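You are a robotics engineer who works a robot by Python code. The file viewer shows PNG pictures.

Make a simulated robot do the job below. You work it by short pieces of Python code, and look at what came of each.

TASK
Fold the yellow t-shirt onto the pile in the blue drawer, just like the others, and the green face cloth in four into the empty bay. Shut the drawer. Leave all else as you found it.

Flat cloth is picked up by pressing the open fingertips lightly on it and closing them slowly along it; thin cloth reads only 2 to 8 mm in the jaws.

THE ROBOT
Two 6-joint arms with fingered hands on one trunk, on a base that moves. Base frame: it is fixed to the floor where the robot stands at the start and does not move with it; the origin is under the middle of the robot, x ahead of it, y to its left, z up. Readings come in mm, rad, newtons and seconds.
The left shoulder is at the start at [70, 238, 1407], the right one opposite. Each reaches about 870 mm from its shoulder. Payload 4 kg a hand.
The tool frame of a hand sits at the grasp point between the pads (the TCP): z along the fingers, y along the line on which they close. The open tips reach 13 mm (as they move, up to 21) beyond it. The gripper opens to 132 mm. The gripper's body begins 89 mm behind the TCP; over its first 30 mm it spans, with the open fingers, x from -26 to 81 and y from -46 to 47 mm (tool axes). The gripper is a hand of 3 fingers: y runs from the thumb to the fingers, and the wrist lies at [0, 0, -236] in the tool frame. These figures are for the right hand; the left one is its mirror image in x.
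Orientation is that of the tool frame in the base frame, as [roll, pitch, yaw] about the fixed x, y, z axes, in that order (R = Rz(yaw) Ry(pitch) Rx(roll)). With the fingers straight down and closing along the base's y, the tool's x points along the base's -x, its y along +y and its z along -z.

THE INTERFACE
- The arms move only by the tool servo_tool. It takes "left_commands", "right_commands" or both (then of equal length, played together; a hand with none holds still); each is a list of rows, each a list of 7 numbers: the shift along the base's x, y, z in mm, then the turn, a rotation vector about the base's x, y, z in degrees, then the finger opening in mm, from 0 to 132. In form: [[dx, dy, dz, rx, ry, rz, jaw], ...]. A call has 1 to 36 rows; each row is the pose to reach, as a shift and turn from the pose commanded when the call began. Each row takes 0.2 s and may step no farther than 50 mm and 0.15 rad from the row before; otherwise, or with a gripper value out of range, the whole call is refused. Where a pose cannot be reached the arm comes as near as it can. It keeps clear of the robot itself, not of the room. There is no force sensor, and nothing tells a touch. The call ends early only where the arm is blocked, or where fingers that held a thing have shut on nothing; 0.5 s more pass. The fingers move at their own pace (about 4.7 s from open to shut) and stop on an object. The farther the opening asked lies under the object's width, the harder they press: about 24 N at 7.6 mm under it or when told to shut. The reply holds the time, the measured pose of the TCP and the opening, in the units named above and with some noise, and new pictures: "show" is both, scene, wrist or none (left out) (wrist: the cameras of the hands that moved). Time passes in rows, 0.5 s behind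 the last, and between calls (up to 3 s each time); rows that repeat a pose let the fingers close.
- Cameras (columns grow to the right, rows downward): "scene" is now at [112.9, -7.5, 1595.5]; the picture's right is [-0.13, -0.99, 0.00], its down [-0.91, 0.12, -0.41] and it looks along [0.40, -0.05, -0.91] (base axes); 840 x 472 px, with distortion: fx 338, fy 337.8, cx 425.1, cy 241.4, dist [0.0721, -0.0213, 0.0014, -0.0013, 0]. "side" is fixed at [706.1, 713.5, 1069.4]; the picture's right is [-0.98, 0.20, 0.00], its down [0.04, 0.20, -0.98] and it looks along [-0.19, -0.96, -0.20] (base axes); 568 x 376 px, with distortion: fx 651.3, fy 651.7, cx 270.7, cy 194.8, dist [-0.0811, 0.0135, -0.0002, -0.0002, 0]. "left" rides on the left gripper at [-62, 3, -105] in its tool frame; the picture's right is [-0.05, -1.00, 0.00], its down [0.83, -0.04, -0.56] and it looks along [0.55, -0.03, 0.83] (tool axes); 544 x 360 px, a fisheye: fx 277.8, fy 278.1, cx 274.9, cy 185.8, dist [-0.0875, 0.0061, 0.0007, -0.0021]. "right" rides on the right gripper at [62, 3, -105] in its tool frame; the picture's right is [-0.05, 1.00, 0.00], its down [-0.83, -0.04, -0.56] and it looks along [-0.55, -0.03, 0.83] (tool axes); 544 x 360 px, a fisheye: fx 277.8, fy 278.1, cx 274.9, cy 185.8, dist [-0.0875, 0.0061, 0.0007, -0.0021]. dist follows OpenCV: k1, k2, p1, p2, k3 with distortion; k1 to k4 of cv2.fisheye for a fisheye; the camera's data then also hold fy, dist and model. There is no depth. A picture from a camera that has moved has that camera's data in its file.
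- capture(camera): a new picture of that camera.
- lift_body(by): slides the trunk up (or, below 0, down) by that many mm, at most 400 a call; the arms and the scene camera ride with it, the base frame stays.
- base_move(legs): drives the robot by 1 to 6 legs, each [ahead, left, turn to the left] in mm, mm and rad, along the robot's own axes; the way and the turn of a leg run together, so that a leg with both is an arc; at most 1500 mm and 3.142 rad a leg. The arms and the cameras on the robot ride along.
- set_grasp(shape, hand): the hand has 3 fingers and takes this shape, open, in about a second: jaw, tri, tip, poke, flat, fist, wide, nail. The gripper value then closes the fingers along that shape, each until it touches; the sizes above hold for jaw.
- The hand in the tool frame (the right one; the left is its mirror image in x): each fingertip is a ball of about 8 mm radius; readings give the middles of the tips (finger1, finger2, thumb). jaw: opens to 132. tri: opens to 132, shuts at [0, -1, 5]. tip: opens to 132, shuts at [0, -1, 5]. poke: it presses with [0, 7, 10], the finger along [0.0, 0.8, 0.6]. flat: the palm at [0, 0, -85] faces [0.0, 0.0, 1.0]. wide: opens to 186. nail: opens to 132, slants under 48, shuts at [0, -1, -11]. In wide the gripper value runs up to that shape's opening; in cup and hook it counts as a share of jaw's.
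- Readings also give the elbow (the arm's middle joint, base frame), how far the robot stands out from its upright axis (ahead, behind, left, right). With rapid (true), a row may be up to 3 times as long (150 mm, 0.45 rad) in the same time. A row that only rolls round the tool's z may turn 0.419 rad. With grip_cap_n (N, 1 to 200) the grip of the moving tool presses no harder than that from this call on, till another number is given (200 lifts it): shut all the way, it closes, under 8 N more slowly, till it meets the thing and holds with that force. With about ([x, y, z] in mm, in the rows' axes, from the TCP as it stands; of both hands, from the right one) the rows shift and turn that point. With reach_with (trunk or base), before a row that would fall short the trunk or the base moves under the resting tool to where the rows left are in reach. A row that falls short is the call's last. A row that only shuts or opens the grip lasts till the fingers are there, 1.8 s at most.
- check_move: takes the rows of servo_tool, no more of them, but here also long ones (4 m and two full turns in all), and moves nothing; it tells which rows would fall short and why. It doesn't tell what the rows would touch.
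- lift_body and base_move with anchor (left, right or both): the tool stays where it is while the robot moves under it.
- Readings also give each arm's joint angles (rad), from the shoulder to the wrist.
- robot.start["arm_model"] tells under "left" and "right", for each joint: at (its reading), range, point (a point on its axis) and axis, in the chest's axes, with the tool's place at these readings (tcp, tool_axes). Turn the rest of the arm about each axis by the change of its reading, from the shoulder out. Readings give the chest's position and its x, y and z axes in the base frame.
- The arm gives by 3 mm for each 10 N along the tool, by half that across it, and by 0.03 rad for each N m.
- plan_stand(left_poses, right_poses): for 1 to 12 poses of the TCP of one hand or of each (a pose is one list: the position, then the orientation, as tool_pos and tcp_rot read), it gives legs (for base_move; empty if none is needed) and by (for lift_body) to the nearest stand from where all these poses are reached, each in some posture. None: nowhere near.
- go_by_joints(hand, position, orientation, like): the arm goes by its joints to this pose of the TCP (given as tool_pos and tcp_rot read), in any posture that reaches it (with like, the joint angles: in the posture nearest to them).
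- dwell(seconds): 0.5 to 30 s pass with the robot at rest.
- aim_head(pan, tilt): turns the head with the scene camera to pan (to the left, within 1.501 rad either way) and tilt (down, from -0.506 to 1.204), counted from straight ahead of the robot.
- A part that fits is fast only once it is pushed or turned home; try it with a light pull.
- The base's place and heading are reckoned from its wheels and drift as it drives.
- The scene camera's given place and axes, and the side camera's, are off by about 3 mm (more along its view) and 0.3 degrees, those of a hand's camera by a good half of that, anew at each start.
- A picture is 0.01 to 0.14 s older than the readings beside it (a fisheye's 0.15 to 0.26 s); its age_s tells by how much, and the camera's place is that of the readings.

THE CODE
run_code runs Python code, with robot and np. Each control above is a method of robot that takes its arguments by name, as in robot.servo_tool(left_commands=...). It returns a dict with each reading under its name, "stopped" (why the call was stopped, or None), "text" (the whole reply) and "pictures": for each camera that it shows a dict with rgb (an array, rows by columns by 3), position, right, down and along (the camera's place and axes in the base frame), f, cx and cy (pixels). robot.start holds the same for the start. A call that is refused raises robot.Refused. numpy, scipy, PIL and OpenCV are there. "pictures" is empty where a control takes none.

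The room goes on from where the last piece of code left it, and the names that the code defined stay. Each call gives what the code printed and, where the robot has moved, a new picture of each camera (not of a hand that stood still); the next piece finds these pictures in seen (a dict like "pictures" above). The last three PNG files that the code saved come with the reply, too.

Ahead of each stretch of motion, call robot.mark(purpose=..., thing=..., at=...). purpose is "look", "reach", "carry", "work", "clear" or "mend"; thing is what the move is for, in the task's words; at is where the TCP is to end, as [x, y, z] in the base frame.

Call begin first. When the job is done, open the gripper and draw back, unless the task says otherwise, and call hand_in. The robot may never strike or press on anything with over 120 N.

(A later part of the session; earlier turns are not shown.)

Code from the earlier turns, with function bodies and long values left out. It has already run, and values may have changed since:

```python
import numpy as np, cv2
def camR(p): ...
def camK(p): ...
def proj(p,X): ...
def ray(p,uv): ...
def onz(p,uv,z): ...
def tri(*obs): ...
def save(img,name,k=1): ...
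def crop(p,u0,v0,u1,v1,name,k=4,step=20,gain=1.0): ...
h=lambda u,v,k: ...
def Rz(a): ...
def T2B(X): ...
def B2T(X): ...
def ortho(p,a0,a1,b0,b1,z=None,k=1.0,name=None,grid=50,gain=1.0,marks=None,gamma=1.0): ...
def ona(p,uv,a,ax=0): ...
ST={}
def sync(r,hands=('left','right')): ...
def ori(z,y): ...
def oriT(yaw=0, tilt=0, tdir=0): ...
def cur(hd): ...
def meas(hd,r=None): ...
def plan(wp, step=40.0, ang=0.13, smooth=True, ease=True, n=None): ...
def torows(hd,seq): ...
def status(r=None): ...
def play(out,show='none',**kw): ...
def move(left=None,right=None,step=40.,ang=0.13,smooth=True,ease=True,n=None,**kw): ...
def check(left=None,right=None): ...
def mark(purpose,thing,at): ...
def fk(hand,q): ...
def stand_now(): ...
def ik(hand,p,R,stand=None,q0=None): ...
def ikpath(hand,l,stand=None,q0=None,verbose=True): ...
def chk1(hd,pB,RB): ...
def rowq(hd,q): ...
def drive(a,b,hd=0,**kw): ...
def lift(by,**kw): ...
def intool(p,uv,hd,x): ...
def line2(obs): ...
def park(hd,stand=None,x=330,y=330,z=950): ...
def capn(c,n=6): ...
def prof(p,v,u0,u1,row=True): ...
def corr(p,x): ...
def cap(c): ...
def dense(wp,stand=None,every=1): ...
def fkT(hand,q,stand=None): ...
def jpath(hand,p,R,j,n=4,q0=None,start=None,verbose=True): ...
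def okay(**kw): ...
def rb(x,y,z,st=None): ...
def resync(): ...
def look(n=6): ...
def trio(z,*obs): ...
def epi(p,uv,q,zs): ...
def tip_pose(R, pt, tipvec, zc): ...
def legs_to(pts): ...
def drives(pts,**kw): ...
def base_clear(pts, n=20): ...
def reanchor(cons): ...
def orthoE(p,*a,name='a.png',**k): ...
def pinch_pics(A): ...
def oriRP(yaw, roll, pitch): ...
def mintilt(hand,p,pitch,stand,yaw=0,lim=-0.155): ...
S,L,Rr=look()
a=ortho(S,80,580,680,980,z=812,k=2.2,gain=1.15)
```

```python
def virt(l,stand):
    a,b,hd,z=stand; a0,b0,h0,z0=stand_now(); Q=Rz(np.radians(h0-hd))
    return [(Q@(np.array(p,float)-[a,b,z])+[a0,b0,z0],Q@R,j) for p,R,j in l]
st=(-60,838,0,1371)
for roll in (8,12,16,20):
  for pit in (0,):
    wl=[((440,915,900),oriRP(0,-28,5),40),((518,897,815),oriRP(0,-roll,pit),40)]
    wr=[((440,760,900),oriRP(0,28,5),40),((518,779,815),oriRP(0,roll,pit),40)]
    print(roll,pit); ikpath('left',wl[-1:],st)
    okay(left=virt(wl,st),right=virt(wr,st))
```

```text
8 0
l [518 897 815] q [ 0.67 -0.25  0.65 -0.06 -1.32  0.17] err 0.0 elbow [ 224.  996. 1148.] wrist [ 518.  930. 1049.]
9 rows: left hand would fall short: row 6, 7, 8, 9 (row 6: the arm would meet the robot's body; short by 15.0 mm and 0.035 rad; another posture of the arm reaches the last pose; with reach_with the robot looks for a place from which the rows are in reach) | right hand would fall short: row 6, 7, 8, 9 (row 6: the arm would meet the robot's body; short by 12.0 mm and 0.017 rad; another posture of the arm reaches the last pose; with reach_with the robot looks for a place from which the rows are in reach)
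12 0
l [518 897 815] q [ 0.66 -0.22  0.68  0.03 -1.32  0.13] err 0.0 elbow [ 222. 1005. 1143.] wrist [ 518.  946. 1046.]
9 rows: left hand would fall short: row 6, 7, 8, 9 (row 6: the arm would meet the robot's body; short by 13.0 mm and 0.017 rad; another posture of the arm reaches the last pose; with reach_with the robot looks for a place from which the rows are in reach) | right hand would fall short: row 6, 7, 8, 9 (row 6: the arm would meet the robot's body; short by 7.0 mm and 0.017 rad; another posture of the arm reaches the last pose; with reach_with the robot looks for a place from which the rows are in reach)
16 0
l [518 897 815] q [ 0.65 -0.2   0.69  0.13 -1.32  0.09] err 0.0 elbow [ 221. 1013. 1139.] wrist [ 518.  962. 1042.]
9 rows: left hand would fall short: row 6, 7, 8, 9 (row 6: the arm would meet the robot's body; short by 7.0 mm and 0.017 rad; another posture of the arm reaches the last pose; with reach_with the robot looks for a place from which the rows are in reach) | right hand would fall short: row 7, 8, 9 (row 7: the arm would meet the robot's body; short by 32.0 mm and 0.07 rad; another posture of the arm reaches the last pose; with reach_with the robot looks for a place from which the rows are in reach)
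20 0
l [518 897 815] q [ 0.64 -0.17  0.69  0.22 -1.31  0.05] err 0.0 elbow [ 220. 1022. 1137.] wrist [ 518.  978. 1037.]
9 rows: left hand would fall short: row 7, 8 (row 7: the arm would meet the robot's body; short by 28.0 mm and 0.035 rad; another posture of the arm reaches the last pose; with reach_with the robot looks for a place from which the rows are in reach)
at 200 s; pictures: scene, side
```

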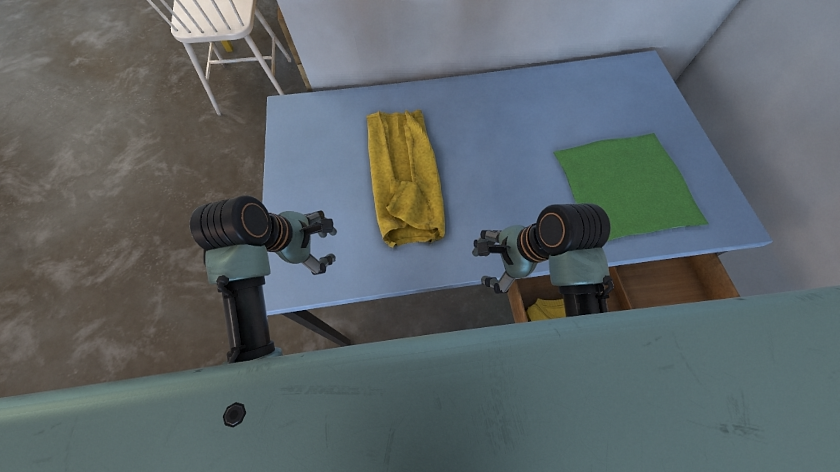

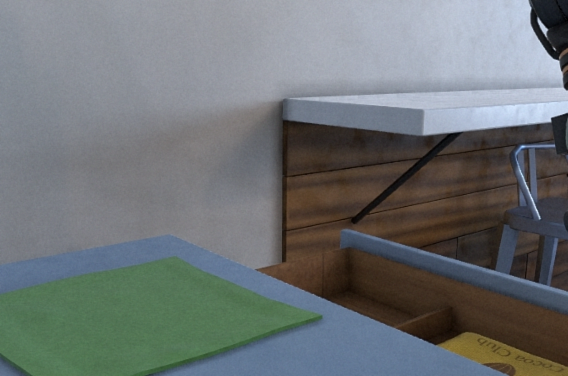

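```python
mark('reach','yellow t-shirt',(520,897,815))
print(base_clear([(-50,838,0)]))
r=drive(-50,838,0); resync()
wl=[((500,912,868),oriRP(0,-26,-2),40)]
wr=[((500,764,868),oriRP(0,26,-2),40)]
ikpath('left',wl); ikpath('right',wr)
if okay(left=wl,right=wr):
    move(left=wl,right=wr,step=35)
status()
S,L,Rr=look()
ortho(S,140,600,680,1000,z=812,k=2.0,gain=1.15,name='o1.png')
a=ortho(L,400,600,730,960,z=808,k=3,gain=1.2,grid=25); b=ortho(Rr,400,600,730,960,z=808,k=3,gain=1.2,grid=25)
save(np.hstack([a,b]),'o2.png')
```

```text
[74]
left [374.8 992.  924.3] cmd [374.8 992.  924.3] z [ 0.24 -0.29 -0.93] y [0.97 0.04 0.24] jaw 34.6 q [-0.145, -0.082, 0.0, 2.11, 0.216, -1.714, 0.042] elbow [  13. 1049. 1051.]
right [293.3 683.5 914.1] cmd [293.3 683.5 914.1] z [ 0.15  0.34 -0.93] y [ 0.99 -0.02  0.16] jaw 39.0 q [-0.356, -0.023, 0.0, 2.255, 0.332, -1.728, 0.061] elbow [ -54.  607. 1061.]
t 202.8 robot [-42. 835.] 0.0 chest z 1371.4 stopped None
resync left [0.6 0.1 0.1] 0.03
resync right [-0.2 -0.4 -0.1] 0.08
l [500 912 868] q [ 0.44 -0.13  1.16  0.34 -1.62  0.06] err 0.0 elbow [ 192. 1035. 1098.] wrist [ 508. 1016. 1080.]
r [500 764 868] q [ 0.44 -0.13  1.16  0.34 -1.62  0.06] err 0.0 elbow [ 192.  641. 1098.] wrist [ 508.  660. 1080.]
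7 rows: every row is in reach
left [498.7 912.1 867.7] cmd [500. 912. 868.] z [-0.04 -0.44 -0.9 ] y [ 1.   -0.02 -0.03] jaw 38.4 q [0.424, -0.129, 0.0, 1.199, 0.337, -1.632, 0.065] elbow [ 187. 1033. 1094.]
right [499.5 764.7 868. ] cmd [500. 764. 868.] z [-0.04  0.43 -0.9 ] y [ 1.    0.02 -0.03] jaw 39.0 q [0.428, -0.134, 0.0, 1.194, 0.33, -1.63, 0.065] elbow [ 189.  643. 1095.]
t 204.9 robot [-42. 835.] 0.0 chest z 1371.4 stopped None
at 205 s; pictures: scene, right, left, side, o1.png, o2.png
```

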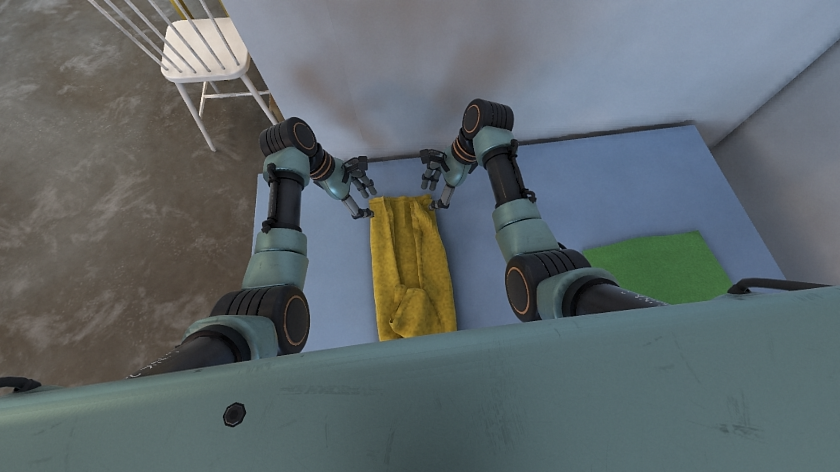

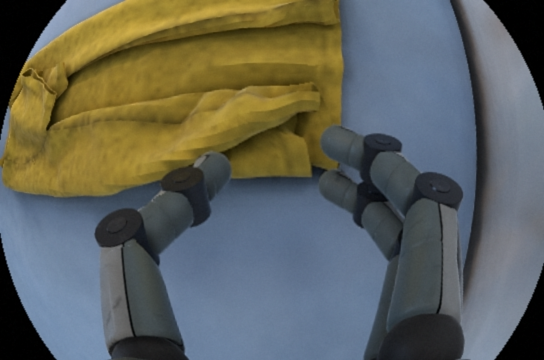

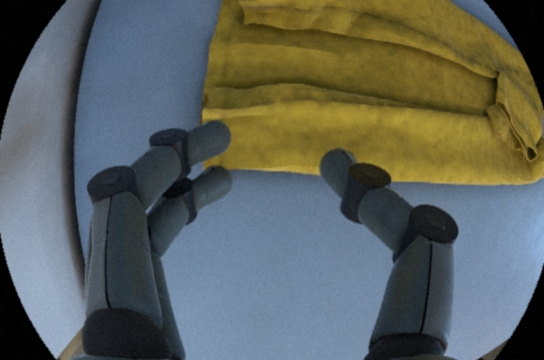

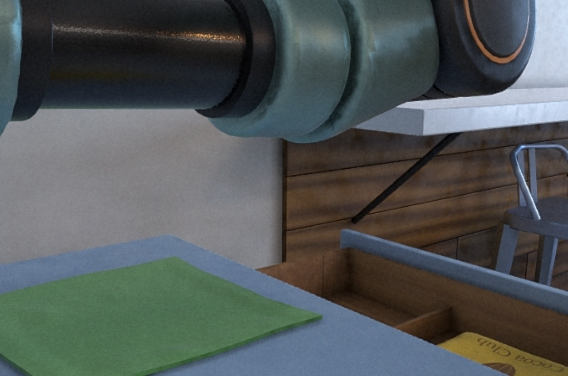

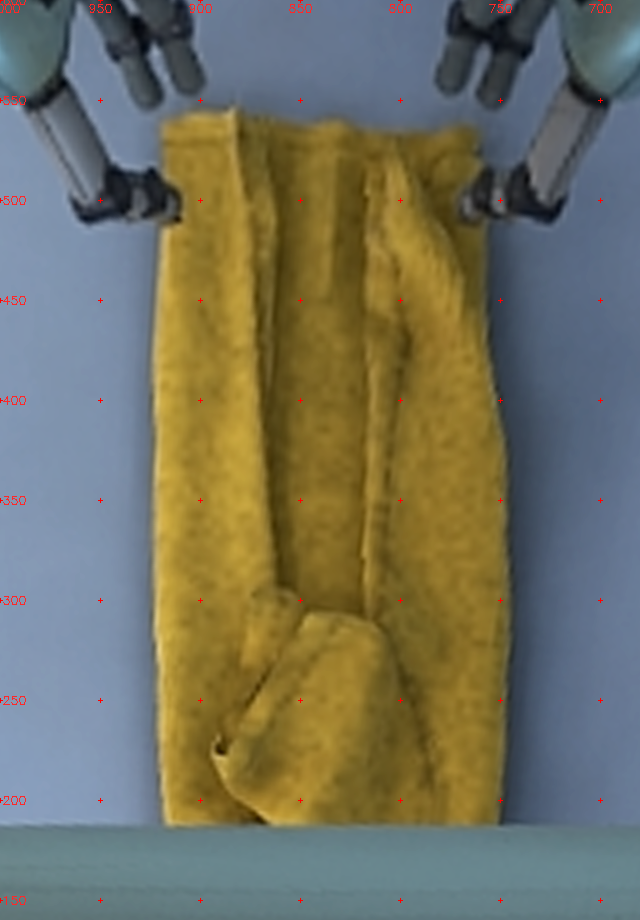

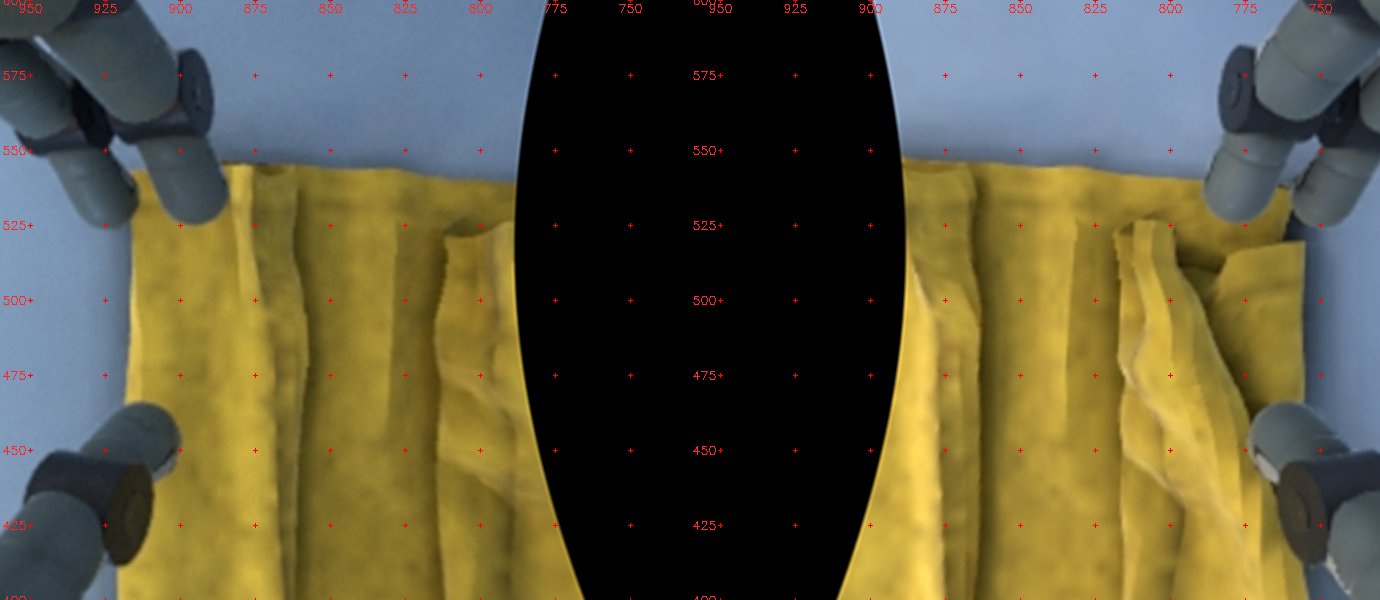

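```python
RL=oriRP(0,-23,-1); RR_=oriRP(0,26,-1)
def tcp_for(R,thumb_b,tcp_a,tipvec,zc):
    p=tip_pose(R,(0,0),tipvec,zc); p[0]=tcp_a; p[1]=thumb_b-(R@np.array([0,-28,4.]))[1]; return p
pL=tcp_for(RL,893,525,[12,27,5],800.5); pR=tcp_for(RR_,785,519,[-12,28,5],800.5)
print(pL,pR)
for R,p in ((RL,pL),(RR_,pR)):
    print([ (p+R@np.array(v,float)-[0,0,8]).round(1).tolist() for v in ([12,28,5],[-12,28,5],[0,-28,4])])
wl=[(pL+[-2,3,22],RL,39),(pL,RL,39)]; wr=[(pR+[-2,-3,22],RR_,40),(pR,RR_,40)]
ikpath('left',wl); ikpath('right',wr)
if okay(left=wl,right=wr):
    mark('reach','yellow t-shirt',pL)
    move(left=wl,right=wr,step=[22,10])
    status()
    move(left=[(None,None,0)],right=[(None,None,0)],n=1)
    status(); print(ST['r']['left_fingertips'],ST['r']['right_fingertips'])
S,L,Rr=look()
save(np.vstack([L['rgb'],Rr['rgb']]),'lr.png',1.6)
```

```text
[525.         894.37174892 818.22435249] [519.         783.46100016 818.69295087]
[[552.9, 903.3, 800.5], [552.9, 881.2, 809.9], [496.9, 893.0, 807.0]]
[[546.9, 796.7, 811.0], [546.9, 775.1, 800.5], [490.9, 785.0, 807.5]]
l [523. 897. 840.] q [ 0.53 -0.16  0.94  0.26 -1.47  0.05] err 0.0 elbow [ 217. 1023. 1115.] wrist [ 527.  990. 1058.]
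l [525. 894. 818.] q [ 0.57 -0.16  0.81  0.27 -1.38  0.03] err 0.0 elbow [ 226. 1024. 1122.] wrist [ 529.  987. 1036.]
r [517. 780. 841.] q [ 0.51 -0.15  0.97  0.33 -1.47  0.04] err 0.0 elbow [ 211.  647. 1110.] wrist [ 521.  677. 1053.]
r [519. 783. 819.] q [ 0.54 -0.15  0.85  0.34 -1.39  0.01] err 0.0 elbow [ 220.  646. 1116.] wrist [ 523.  680. 1031.]
2 rows: every row is in reach
left [523.8 894.4 819.5] cmd [525.  894.4 818.2] z [-0.01 -0.39 -0.92] y [ 1.   -0.01 -0.01] jaw 38.5 q [0.546, -0.161, 0.0, 0.86, 0.269, -1.395, 0.031] elbow [ 219. 1023. 1117.]
right [519.5 784.  820.3] cmd [519.  783.5 818.7] z [-0.01  0.44 -0.9 ] y [ 1.    0.01 -0.01] jaw 39.1 q [0.529, -0.147, 0.0, 0.876, 0.335, -1.398, 0.01] elbow [ 216.  647. 1113.]
t 206.3 robot [-42. 835.] 0.0 chest z 1371.5 stopped None
left [524.  894.5 819.8] cmd [525.  894.4 818.2] z [-0.01 -0.39 -0.92] y [ 1.   -0.01 -0.01] jaw 0.0 q [0.546, -0.161, 0.0, 0.86, 0.269, -1.396, 0.031] elbow [ 219. 1023. 1117.]
right [520.6 783.8 821.3] cmd [519.  783.5 818.7] z [-0.01  0.44 -0.9 ] y [ 1.    0.01 -0.01] jaw 0.0 q [0.531, -0.147, 0.0, 0.878, 0.335, -1.398, 0.012] elbow [ 216.  647. 1114.]
t 209.4 robot [-42. 835.] 0.0 chest z 1371.4 stopped None
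[[-11.9, 6.9, 6.3], [11.5, 9.7, 6.7], [-0.3, -7.4, 5.1]] [[12.0, -5.1, 2.2], [-11.9, 8.5, 5.7], [-0.1, -4.4, 4.4]]
at 210 s; pictures: scene, right, left, side, lr.png
```

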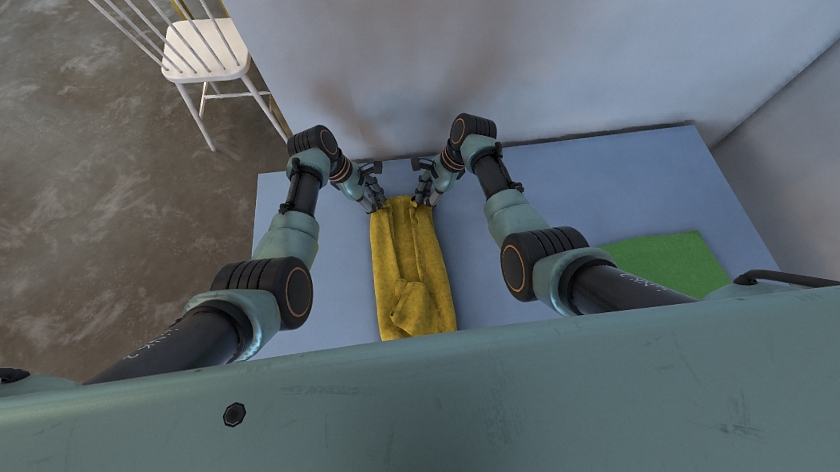

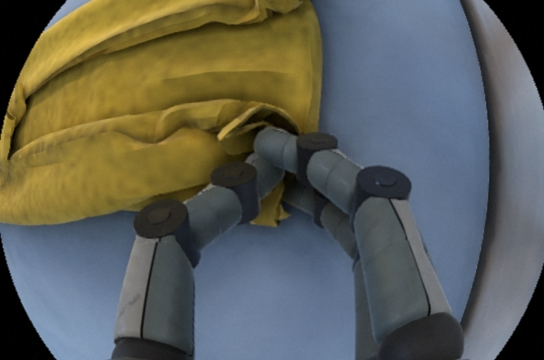

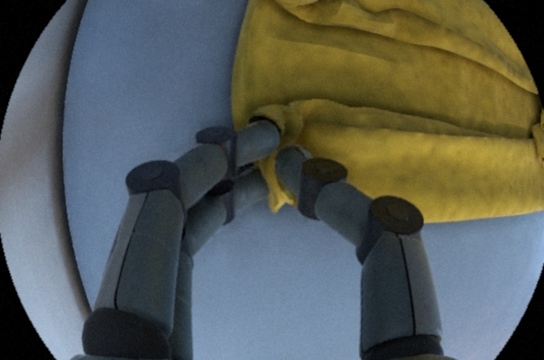

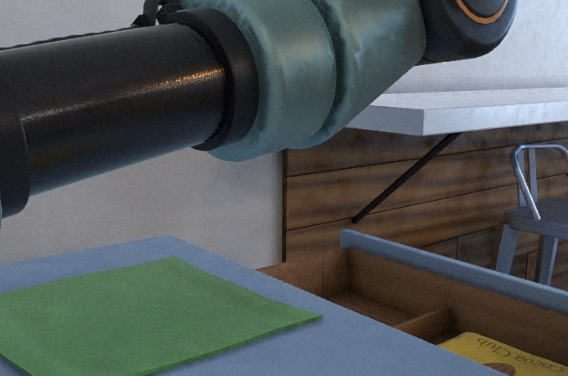

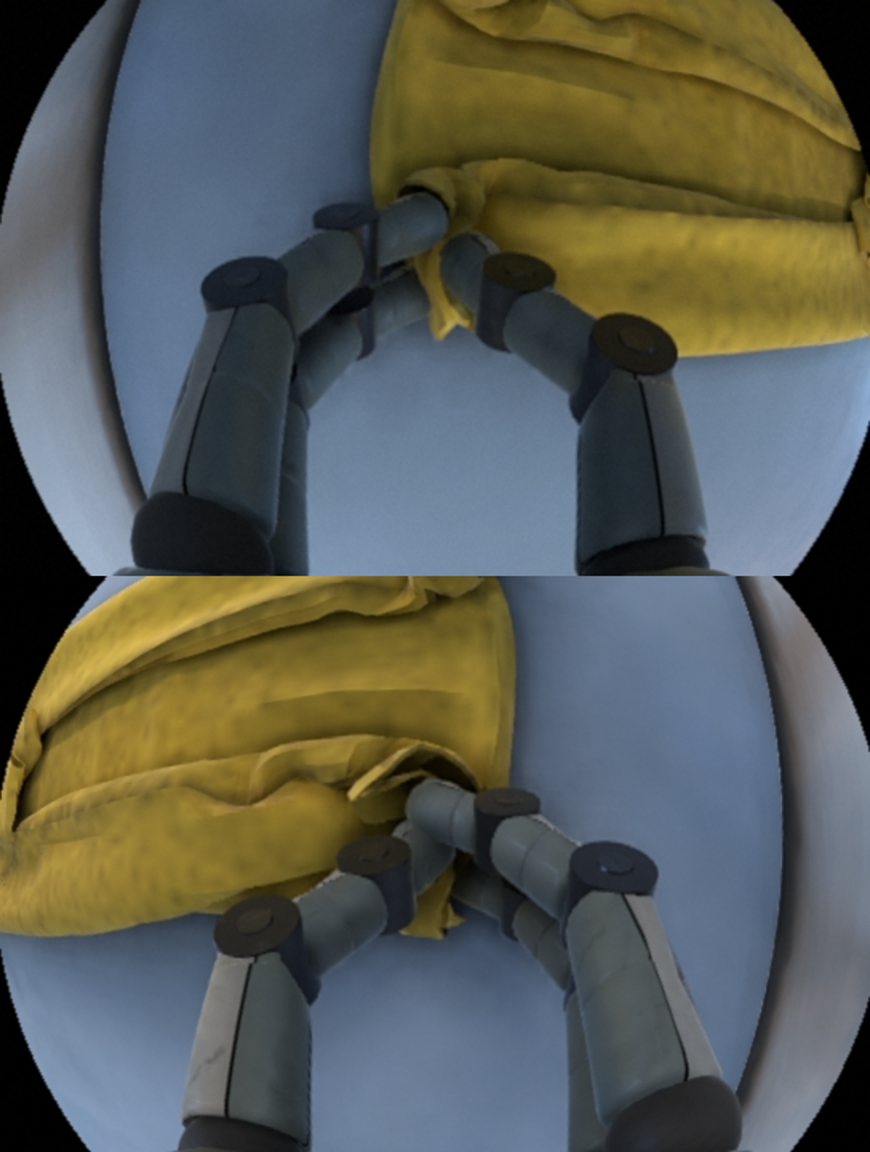

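```python
def foldwp(th):
    f=th/180; c,s=np.cos(np.radians(th)),np.sin(np.radians(th))
    a=341+181*c; z=820+150*s+28*f**2
    bl=894+6*min(1,f*3)-3*f; br=783.5-8*min(1,f*3)-3*f
    rl=np.interp(th,[0,30,60,90,180],[23,31,37,39,39]); rr=np.interp(th,[0,30,60,90,180],[26,31,37,39,39])
    pit=np.interp(th,[0,60,120,180],[-1,4,10,14])
    return ((a+2*(1-f),bl,z),oriRP(0,-rl,pit),0),((a-2*(1-f),br,z),oriRP(0,rr,pit),0)
W=[foldwp(t) for t in (15,30,45,60,80,100,120,140,160,175)]
WL=[w[0] for w in W]; WR=[w[1] for w in W]
ikpath('left',WL); ikpath('right',WR)
if okay(left=WL,right=WR):
    mark('work','yellow t-shirt',WL[-1][0])
    move(left=WL[:3],right=WR[:3],step=22)
    status(); print(ST['r']['left_fingertips'],ST['r']['right_fingertips'])
S,L,Rr=look()
save(np.vstack([L['rgb'],Rr['rgb']]),'lr.png',1.6)
crop(S,320,130,500,350,'sc.png',k=5,step=0,gain=1.2)
```

```text
l [518. 895. 859.] q [ 0.48 -0.15  1.07  0.34 -1.52  0.05] err 0.0 elbow [ 203. 1028. 1105.] wrist [ 517. 1003. 1070.]
l [499. 896. 896.] q [ 0.38 -0.13  1.31  0.42 -1.63  0.09] err 0.0 elbow [ 177. 1033. 1089.] wrist [ 493. 1018. 1098.]
l [470. 898. 928.] q [ 0.28 -0.13  1.54  0.48 -1.73  0.14] err 0.0 elbow [ 146. 1035. 1075.] wrist [ 459. 1030. 1124.]
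l [433. 899. 953.] q [ 0.16 -0.12  1.76  0.54 -1.79  0.19] err 0.0 elbow [ 109. 1037. 1062.] wrist [ 416. 1041. 1141.]
l [374. 899. 973.] q [-0.03 -0.15  2.03  0.54 -1.84  0.21] err 0.0 elbow [  50. 1028. 1054.] wrist [ 349. 1044. 1158.]
l [310. 898. 976.] q [-0.26 -0.2   2.25  0.51 -1.83  0.16] err 0.0 elbow [ -22. 1011. 1061.] wrist [ 278. 1046. 1158.]
l [251. 898. 962.] q [-0.52 -0.27  2.38  0.46 -1.73  0.02] err 0.0 elbow [ -97.  989. 1089.] wrist [ 210. 1044. 1143.]
l [203. 898. 933.] q [-0.74 -0.29  2.39  0.49 -1.55 -0.12] err 0.0 elbow [-155.  984. 1124.] wrist [ 156. 1044. 1114.]
l [171. 897. 893.] q [-0.86 -0.25  2.3   0.56 -1.35 -0.22] err 0.0 elbow [-186.  996. 1146.] wrist [ 119. 1042. 1073.]
l [161. 897. 860.] q [-0.87 -0.21  2.19  0.61 -1.22 -0.27] err 0.0 elbow [-191. 1009. 1147.] wrist [ 105. 1042. 1038.]
r [514. 781. 859.] q [ 0.46 -0.14  1.08  0.37 -1.52  0.05] err 0.0 elbow [ 199.  644. 1102.] wrist [ 513.  668. 1067.]
r [496. 779. 896.] q [ 0.37 -0.14  1.32  0.41 -1.64  0.1 ] err 0.0 elbow [ 174.  643. 1087.] wrist [ 490.  657. 1098.]
r [467. 777. 928.] q [ 0.27 -0.13  1.55  0.48 -1.73  0.14] err 0.0 elbow [ 143.  640. 1074.] wrist [ 456.  645. 1124.]
r [430. 774. 953.] q [ 0.15 -0.11  1.77  0.54 -1.79  0.19] err 0.0 elbow [ 107.  636. 1062.] wrist [ 414.  633. 1141.]
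r [371. 774. 973.] q [-0.04 -0.14  2.04  0.55 -1.84  0.22] err 0.0 elbow [  48.  644. 1054.] wrist [ 347.  628. 1158.]
r [309. 774. 976.] q [-0.27 -0.19  2.25  0.52 -1.82  0.16] err 0.0 elbow [ -24.  659. 1060.] wrist [ 276.  626. 1158.]
r [250. 774. 962.] q [-0.52 -0.25  2.38  0.48 -1.72  0.03] err 0.0 elbow [ -99.  677. 1087.] wrist [ 209.  627. 1143.]
r [202. 773. 933.] q [-0.74 -0.25  2.39  0.51 -1.54 -0.1 ] err 0.0 elbow [-157.  680. 1122.] wrist [ 155.  627. 1113.]
r [171. 773. 893.] q [-0.86 -0.22  2.3   0.57 -1.34 -0.2 ] err 0.0 elbow [-187.  668. 1144.] wrist [ 119.  628. 1073.]
r [161. 773. 860.] q [-0.87 -0.18  2.19  0.62 -1.21 -0.26] err 0.0 elbow [-192.  656. 1146.] wrist [ 105.  628. 1038.]
14 rows: left hand would fall short: row 8, 9, 10, 11, 12, 13, 14 (row 8: the arm would meet the robot's body; short by 23.0 mm and 0.017 rad; the last pose is in reach with the trunk moved by 50.0 mm; with reach_with the robot looks for a place from which the rows are in reach) | right hand would fall short: row 8, 9, 10, 11, 12, 13, 14 (row 8: the arm would meet the robot's body; short by 16.0 mm and 0.017 rad; another posture of the arm reaches the last pose; with reach_with the robot looks for a place from which the rows are in reach)
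at 210 s; pictures: scene, side, lr.png, sc.png
```

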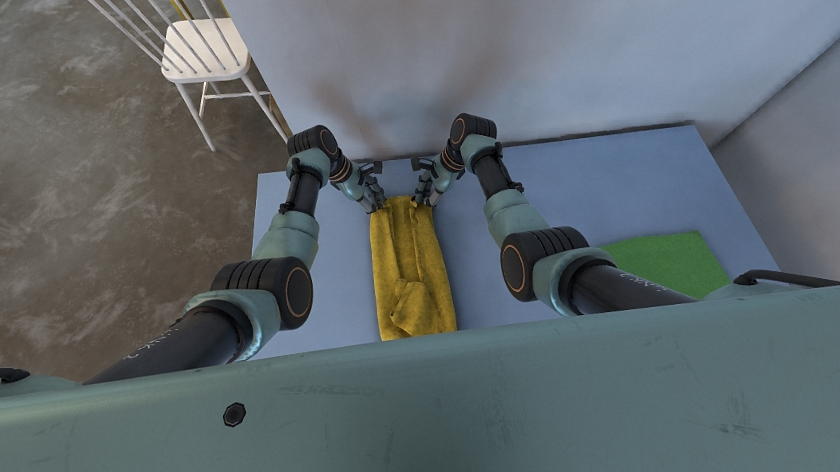

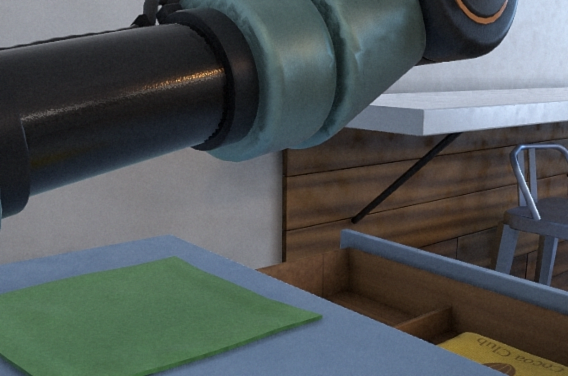

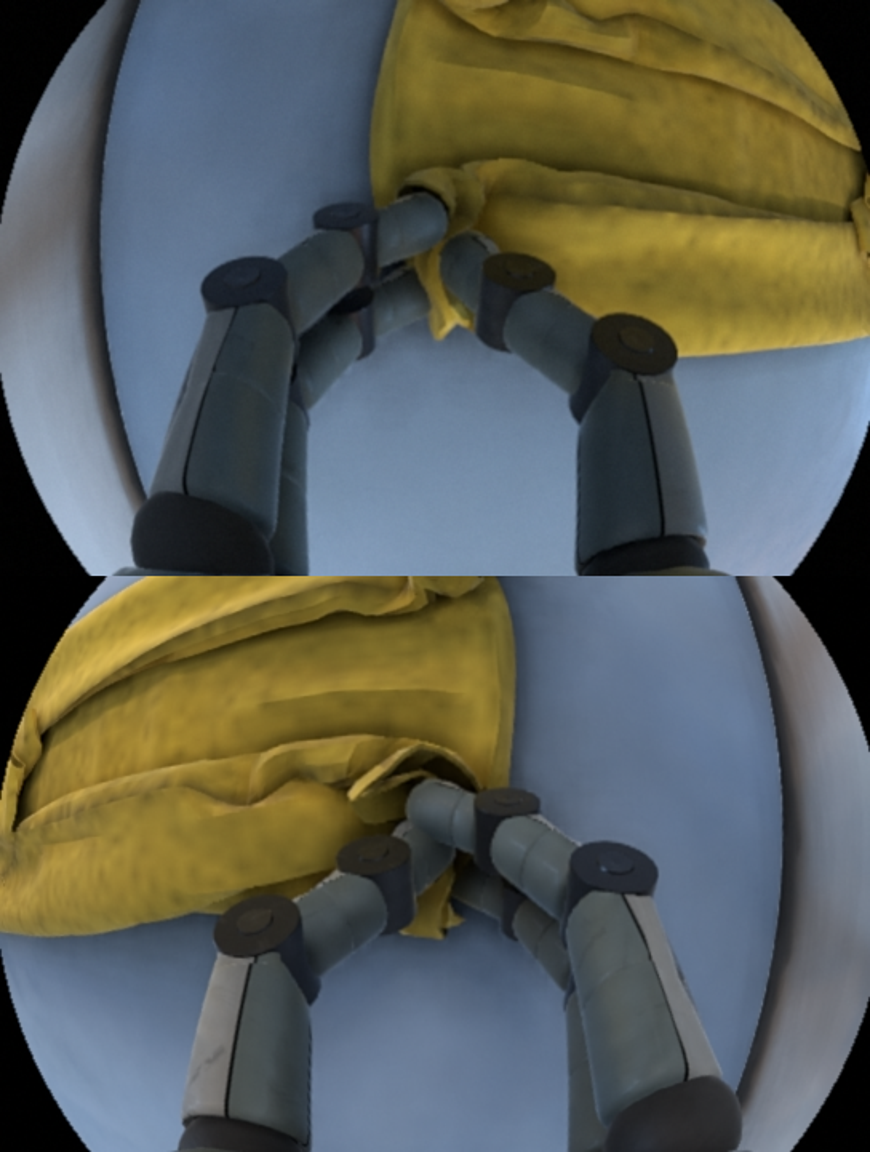

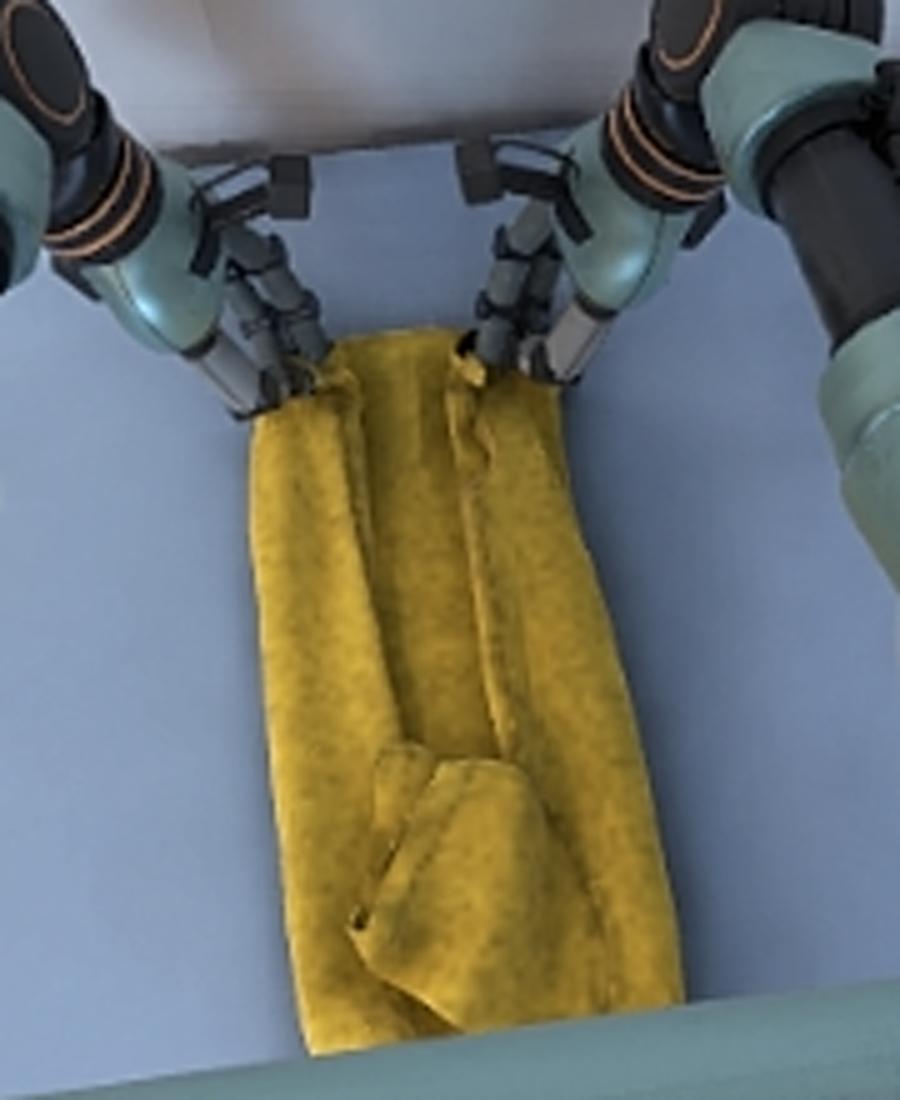

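```python
W=[foldwp(t) for t in (15,30,45,62)]
WL=[w[0] for w in W]; WR=[w[1] for w in W]
if okay(left=WL,right=WR):
    mark('work','yellow t-shirt',(161,897,850))
    move(left=WL,right=WR,step=24)
    status(); print(ST['r']['left_fingertips'],ST['r']['right_fingertips'])
S,L,Rr=look()
save(np.vstack([L['rgb'],Rr['rgb']]),'lr.png',1.6)
crop(S,320,130,500,350,'sc.png',k=5,step=0,gain=1.2)
```

```text
6 rows: every row is in reach
left [425.8 899.3 956.1] cmd [427.3 899.  955.8] z [ 0.08 -0.6  -0.79] y [1.   0.05 0.06] jaw 0.0 q [0.127, -0.122, 0.0, 1.812, 0.539, -1.798, 0.197] elbow [  99. 1036. 1060.]
right [424.3 774.9 956.5] cmd [424.7 774.5 955.8] z [ 0.08  0.6  -0.8 ] y [ 1.   -0.05  0.06] jaw 0.0 q [0.126, -0.124, 0.0, 1.815, 0.536, -1.805, 0.201] elbow [  99.  639. 1060.]
t 211.8 robot [-42. 835.] 0.0 chest z 1371.4 stopped None
[[-10.9, 6.1, 6.8], [11.5, 9.7, 6.7], [0.3, -7.0, 4.8]] [[11.9, -2.9, 2.6], [-11.7, 8.8, 6.7], [-0.1, -4.4, 4.4]]
at 212 s; pictures: scene, right, left, side, lr.png, sc.png
```

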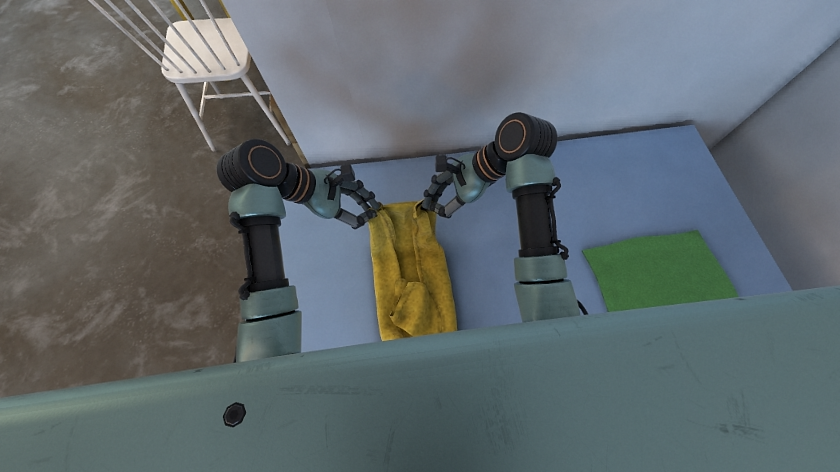

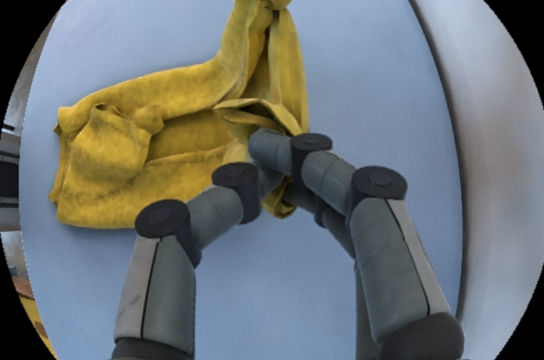

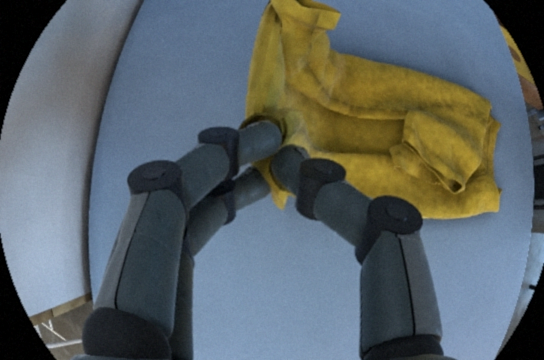

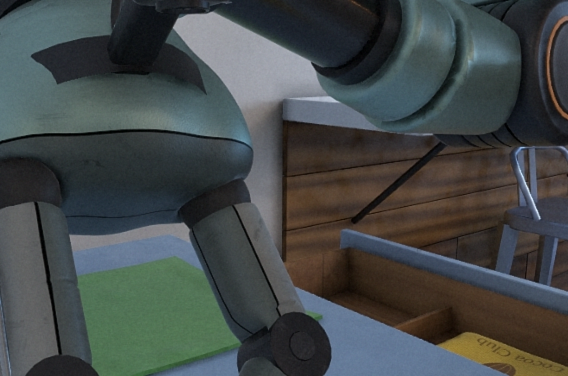

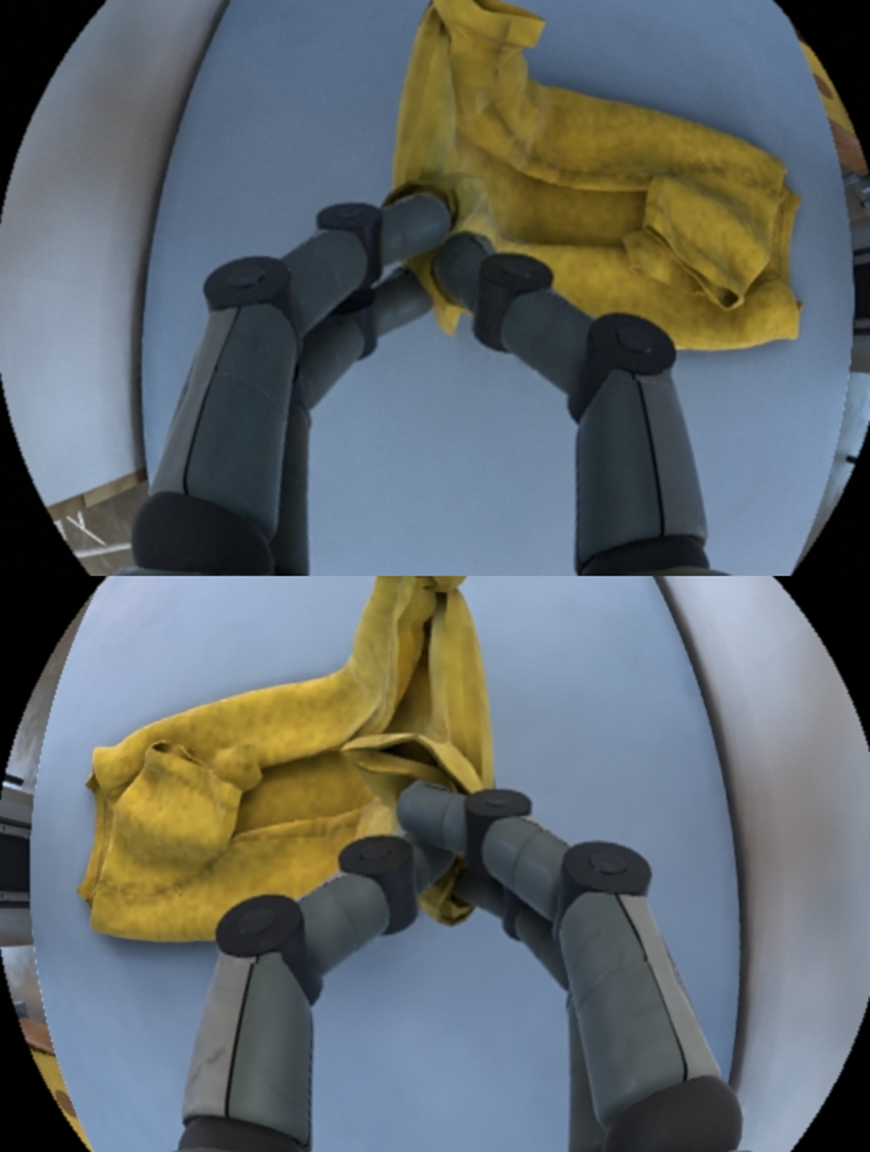

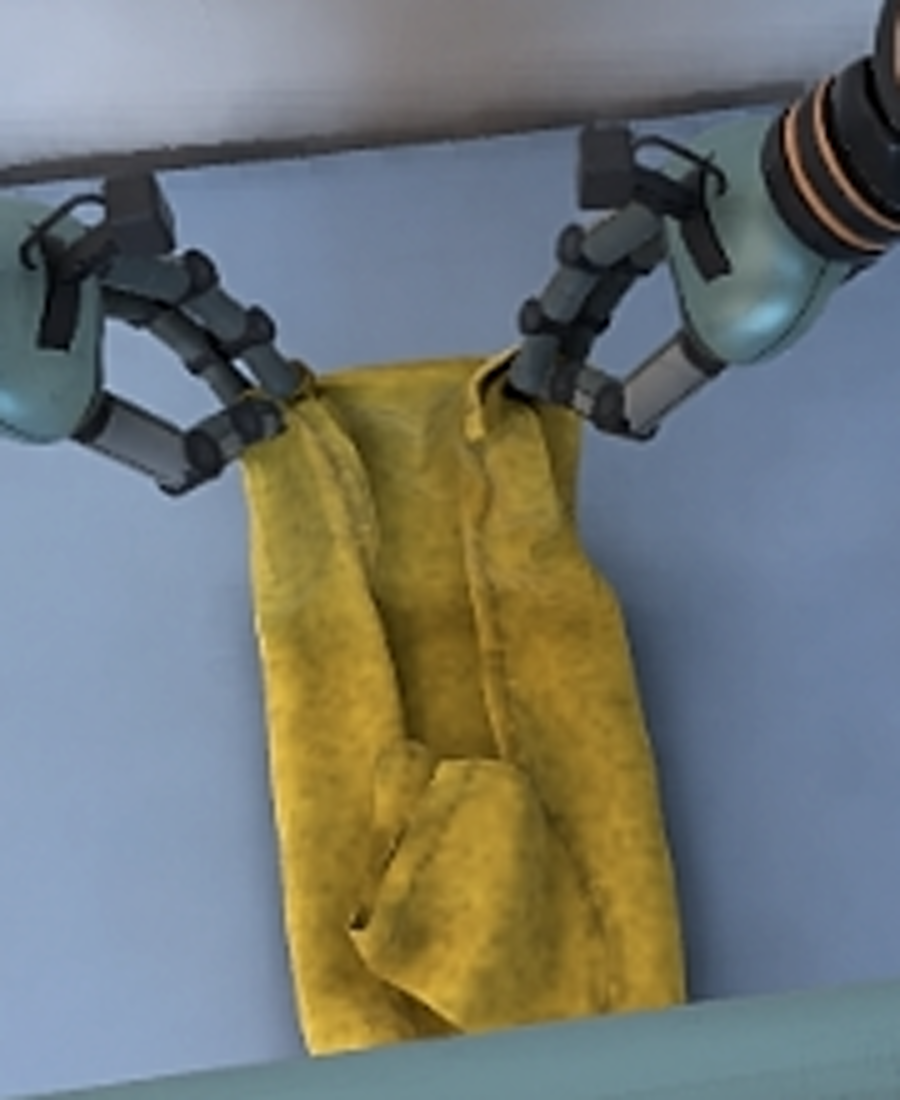

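```python
r=drive(-182,835,0); resync()
S,L,Rr=look()
ortho(S,60,460,680,1000,z=808,k=2.2,gain=1.15,name='o1.png',grid=25)
a=ortho(L,60,400,720,960,z=806,k=2.5,gain=1.2,grid=25); b=ortho(Rr,60,400,720,960,z=806,k=2.5,gain=1.2,grid=25)
save(np.hstack([a,b]),'o2.png')
```

```text
left [280.3 897.1 956.1] cmd [280.3 897.1 956.1] z [ 0.08 -0.6  -0.79] y [1.   0.05 0.06] jaw 0.0 q [0.129, -0.122, 0.0, 1.808, 0.541, -1.798, 0.197] elbow [ -46. 1035. 1060.]
right [278.3 773.  956.5] cmd [278.3 773.  956.5] z [ 0.08  0.6  -0.8 ] y [ 1.   -0.05  0.06] jaw 0.0 q [0.127, -0.122, 0.0, 1.813, 0.538, -1.806, 0.199] elbow [ -46.  638. 1060.]
t 213.8 robot [-186.  837.] -0.4 chest z 1371.4 stopped None
resync left [ 1.4  0.7 -0.6] 0.09
resync right [ 1.1  0.4 -0.8] 0.06
at 214 s; pictures: scene, right, left, side, o1.png, o2.png
```

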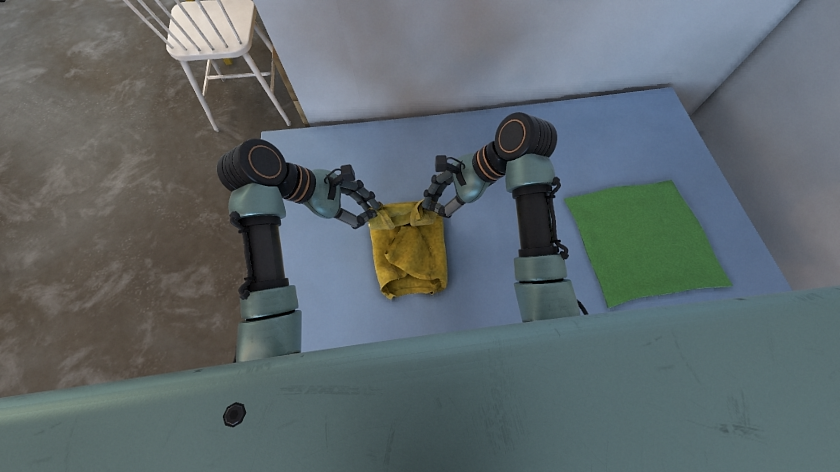

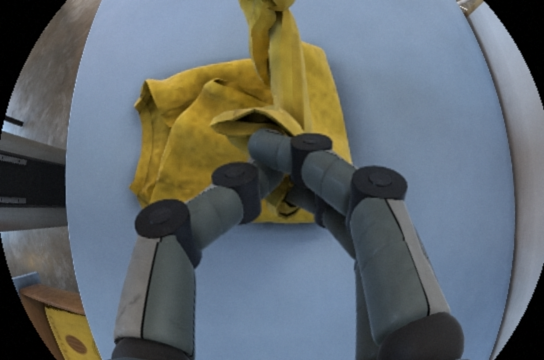

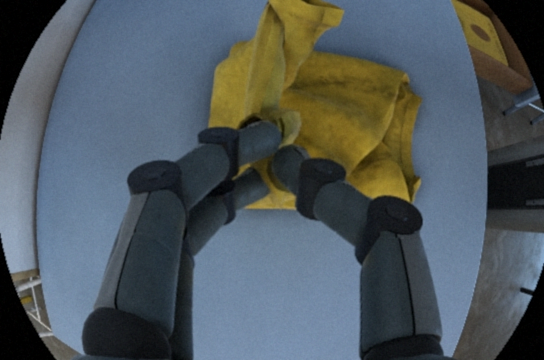

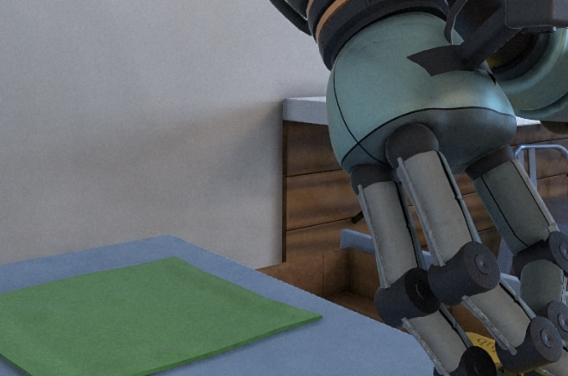

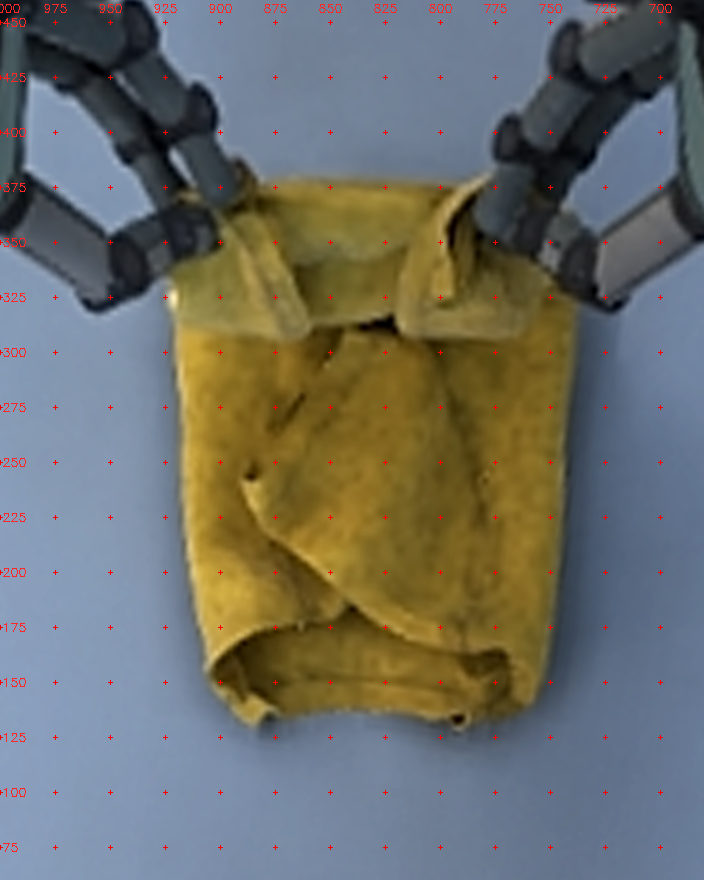

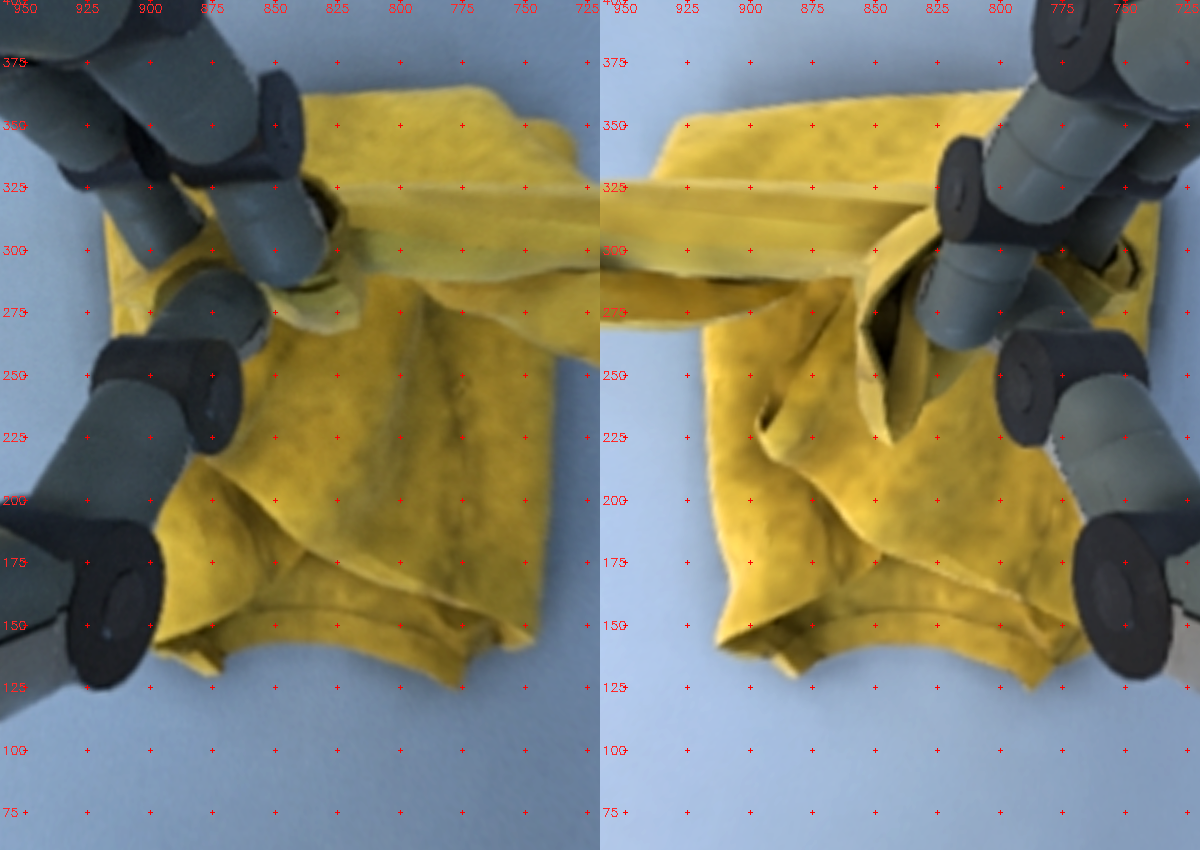

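```python
WL=[((222,895,934),oriRP(0,-39,9),0),((182,892,895),oriRP(0,-39,12),0),((166,891,856),oriRP(0,-38,14),0)]
WR=[((221,771,934),oriRP(0,37,9),0),((181,770,895),oriRP(0,36,12),0),((165,769,856),oriRP(0,35,14),0)]
ikpath('left',WL); ikpath('right',WR)
if okay(left=WL,right=WR):
    mark('work','yellow t-shirt',WL[-1][0])
    move(left=WL,right=WR,step=[22,18,12])
    status(); print(ST['r']['left_fingertips'],ST['r']['right_fingertips'])
S,L,Rr=look()
ortho(S,60,460,680,1000,z=825,k=2.2,gain=1.15,name='o1.png',grid=25)
save(np.vstack([L['rgb'],Rr['rgb']]),'lr.png',1.6)
```

```text
l [222 895 934] q [-0.13 -0.13  1.99  0.54 -1.67  0.14] err 0.0 elbow [-125. 1030. 1053.] wrist [ 185. 1042. 1115.]
l [182 892 895] q [-0.31 -0.16  2.02  0.52 -1.51  0.03] err 0.0 elbow [-183. 1022. 1062.] wrist [ 133. 1038. 1075.]
l [166 891 856] q [-0.39 -0.17  1.95  0.51 -1.36 -0.05] err 0.0 elbow [-206. 1019. 1068.] wrist [ 109. 1032. 1037.]
r [221 771 934] q [-0.12 -0.16  2.    0.49 -1.7   0.12] err 0.0 elbow [-125.  649. 1054.] wrist [ 184.  630. 1120.]
r [181 770 895] q [-0.3  -0.18  2.04  0.45 -1.54  0.02] err 0.0 elbow [-184.  657. 1062.] wrist [ 132.  634. 1082.]
r [165 769 856] q [-0.38 -0.18  1.97  0.45 -1.38 -0.06] err 0.0 elbow [-208.  657. 1068.] wrist [ 108.  637. 1044.]
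6 rows: left hand would fall short: row 5, 6 (row 5: the arm would meet the robot's body; short by 33.0 mm and 0.035 rad; the last pose is in reach with the trunk moved by 50.0 mm; with reach_with the robot looks for a place from which the rows are in reach) | right hand would fall short: row 4, 5, 6 (row 4: the arm would meet the robot's body; short by 19.0 mm and 0.017 rad; the last pose is in reach with the trunk moved by 50.0 mm; with reach_with the robot looks for a place from which the rows are in reach)
at 214 s; pictures: scene, side, o1.png, lr.png
```

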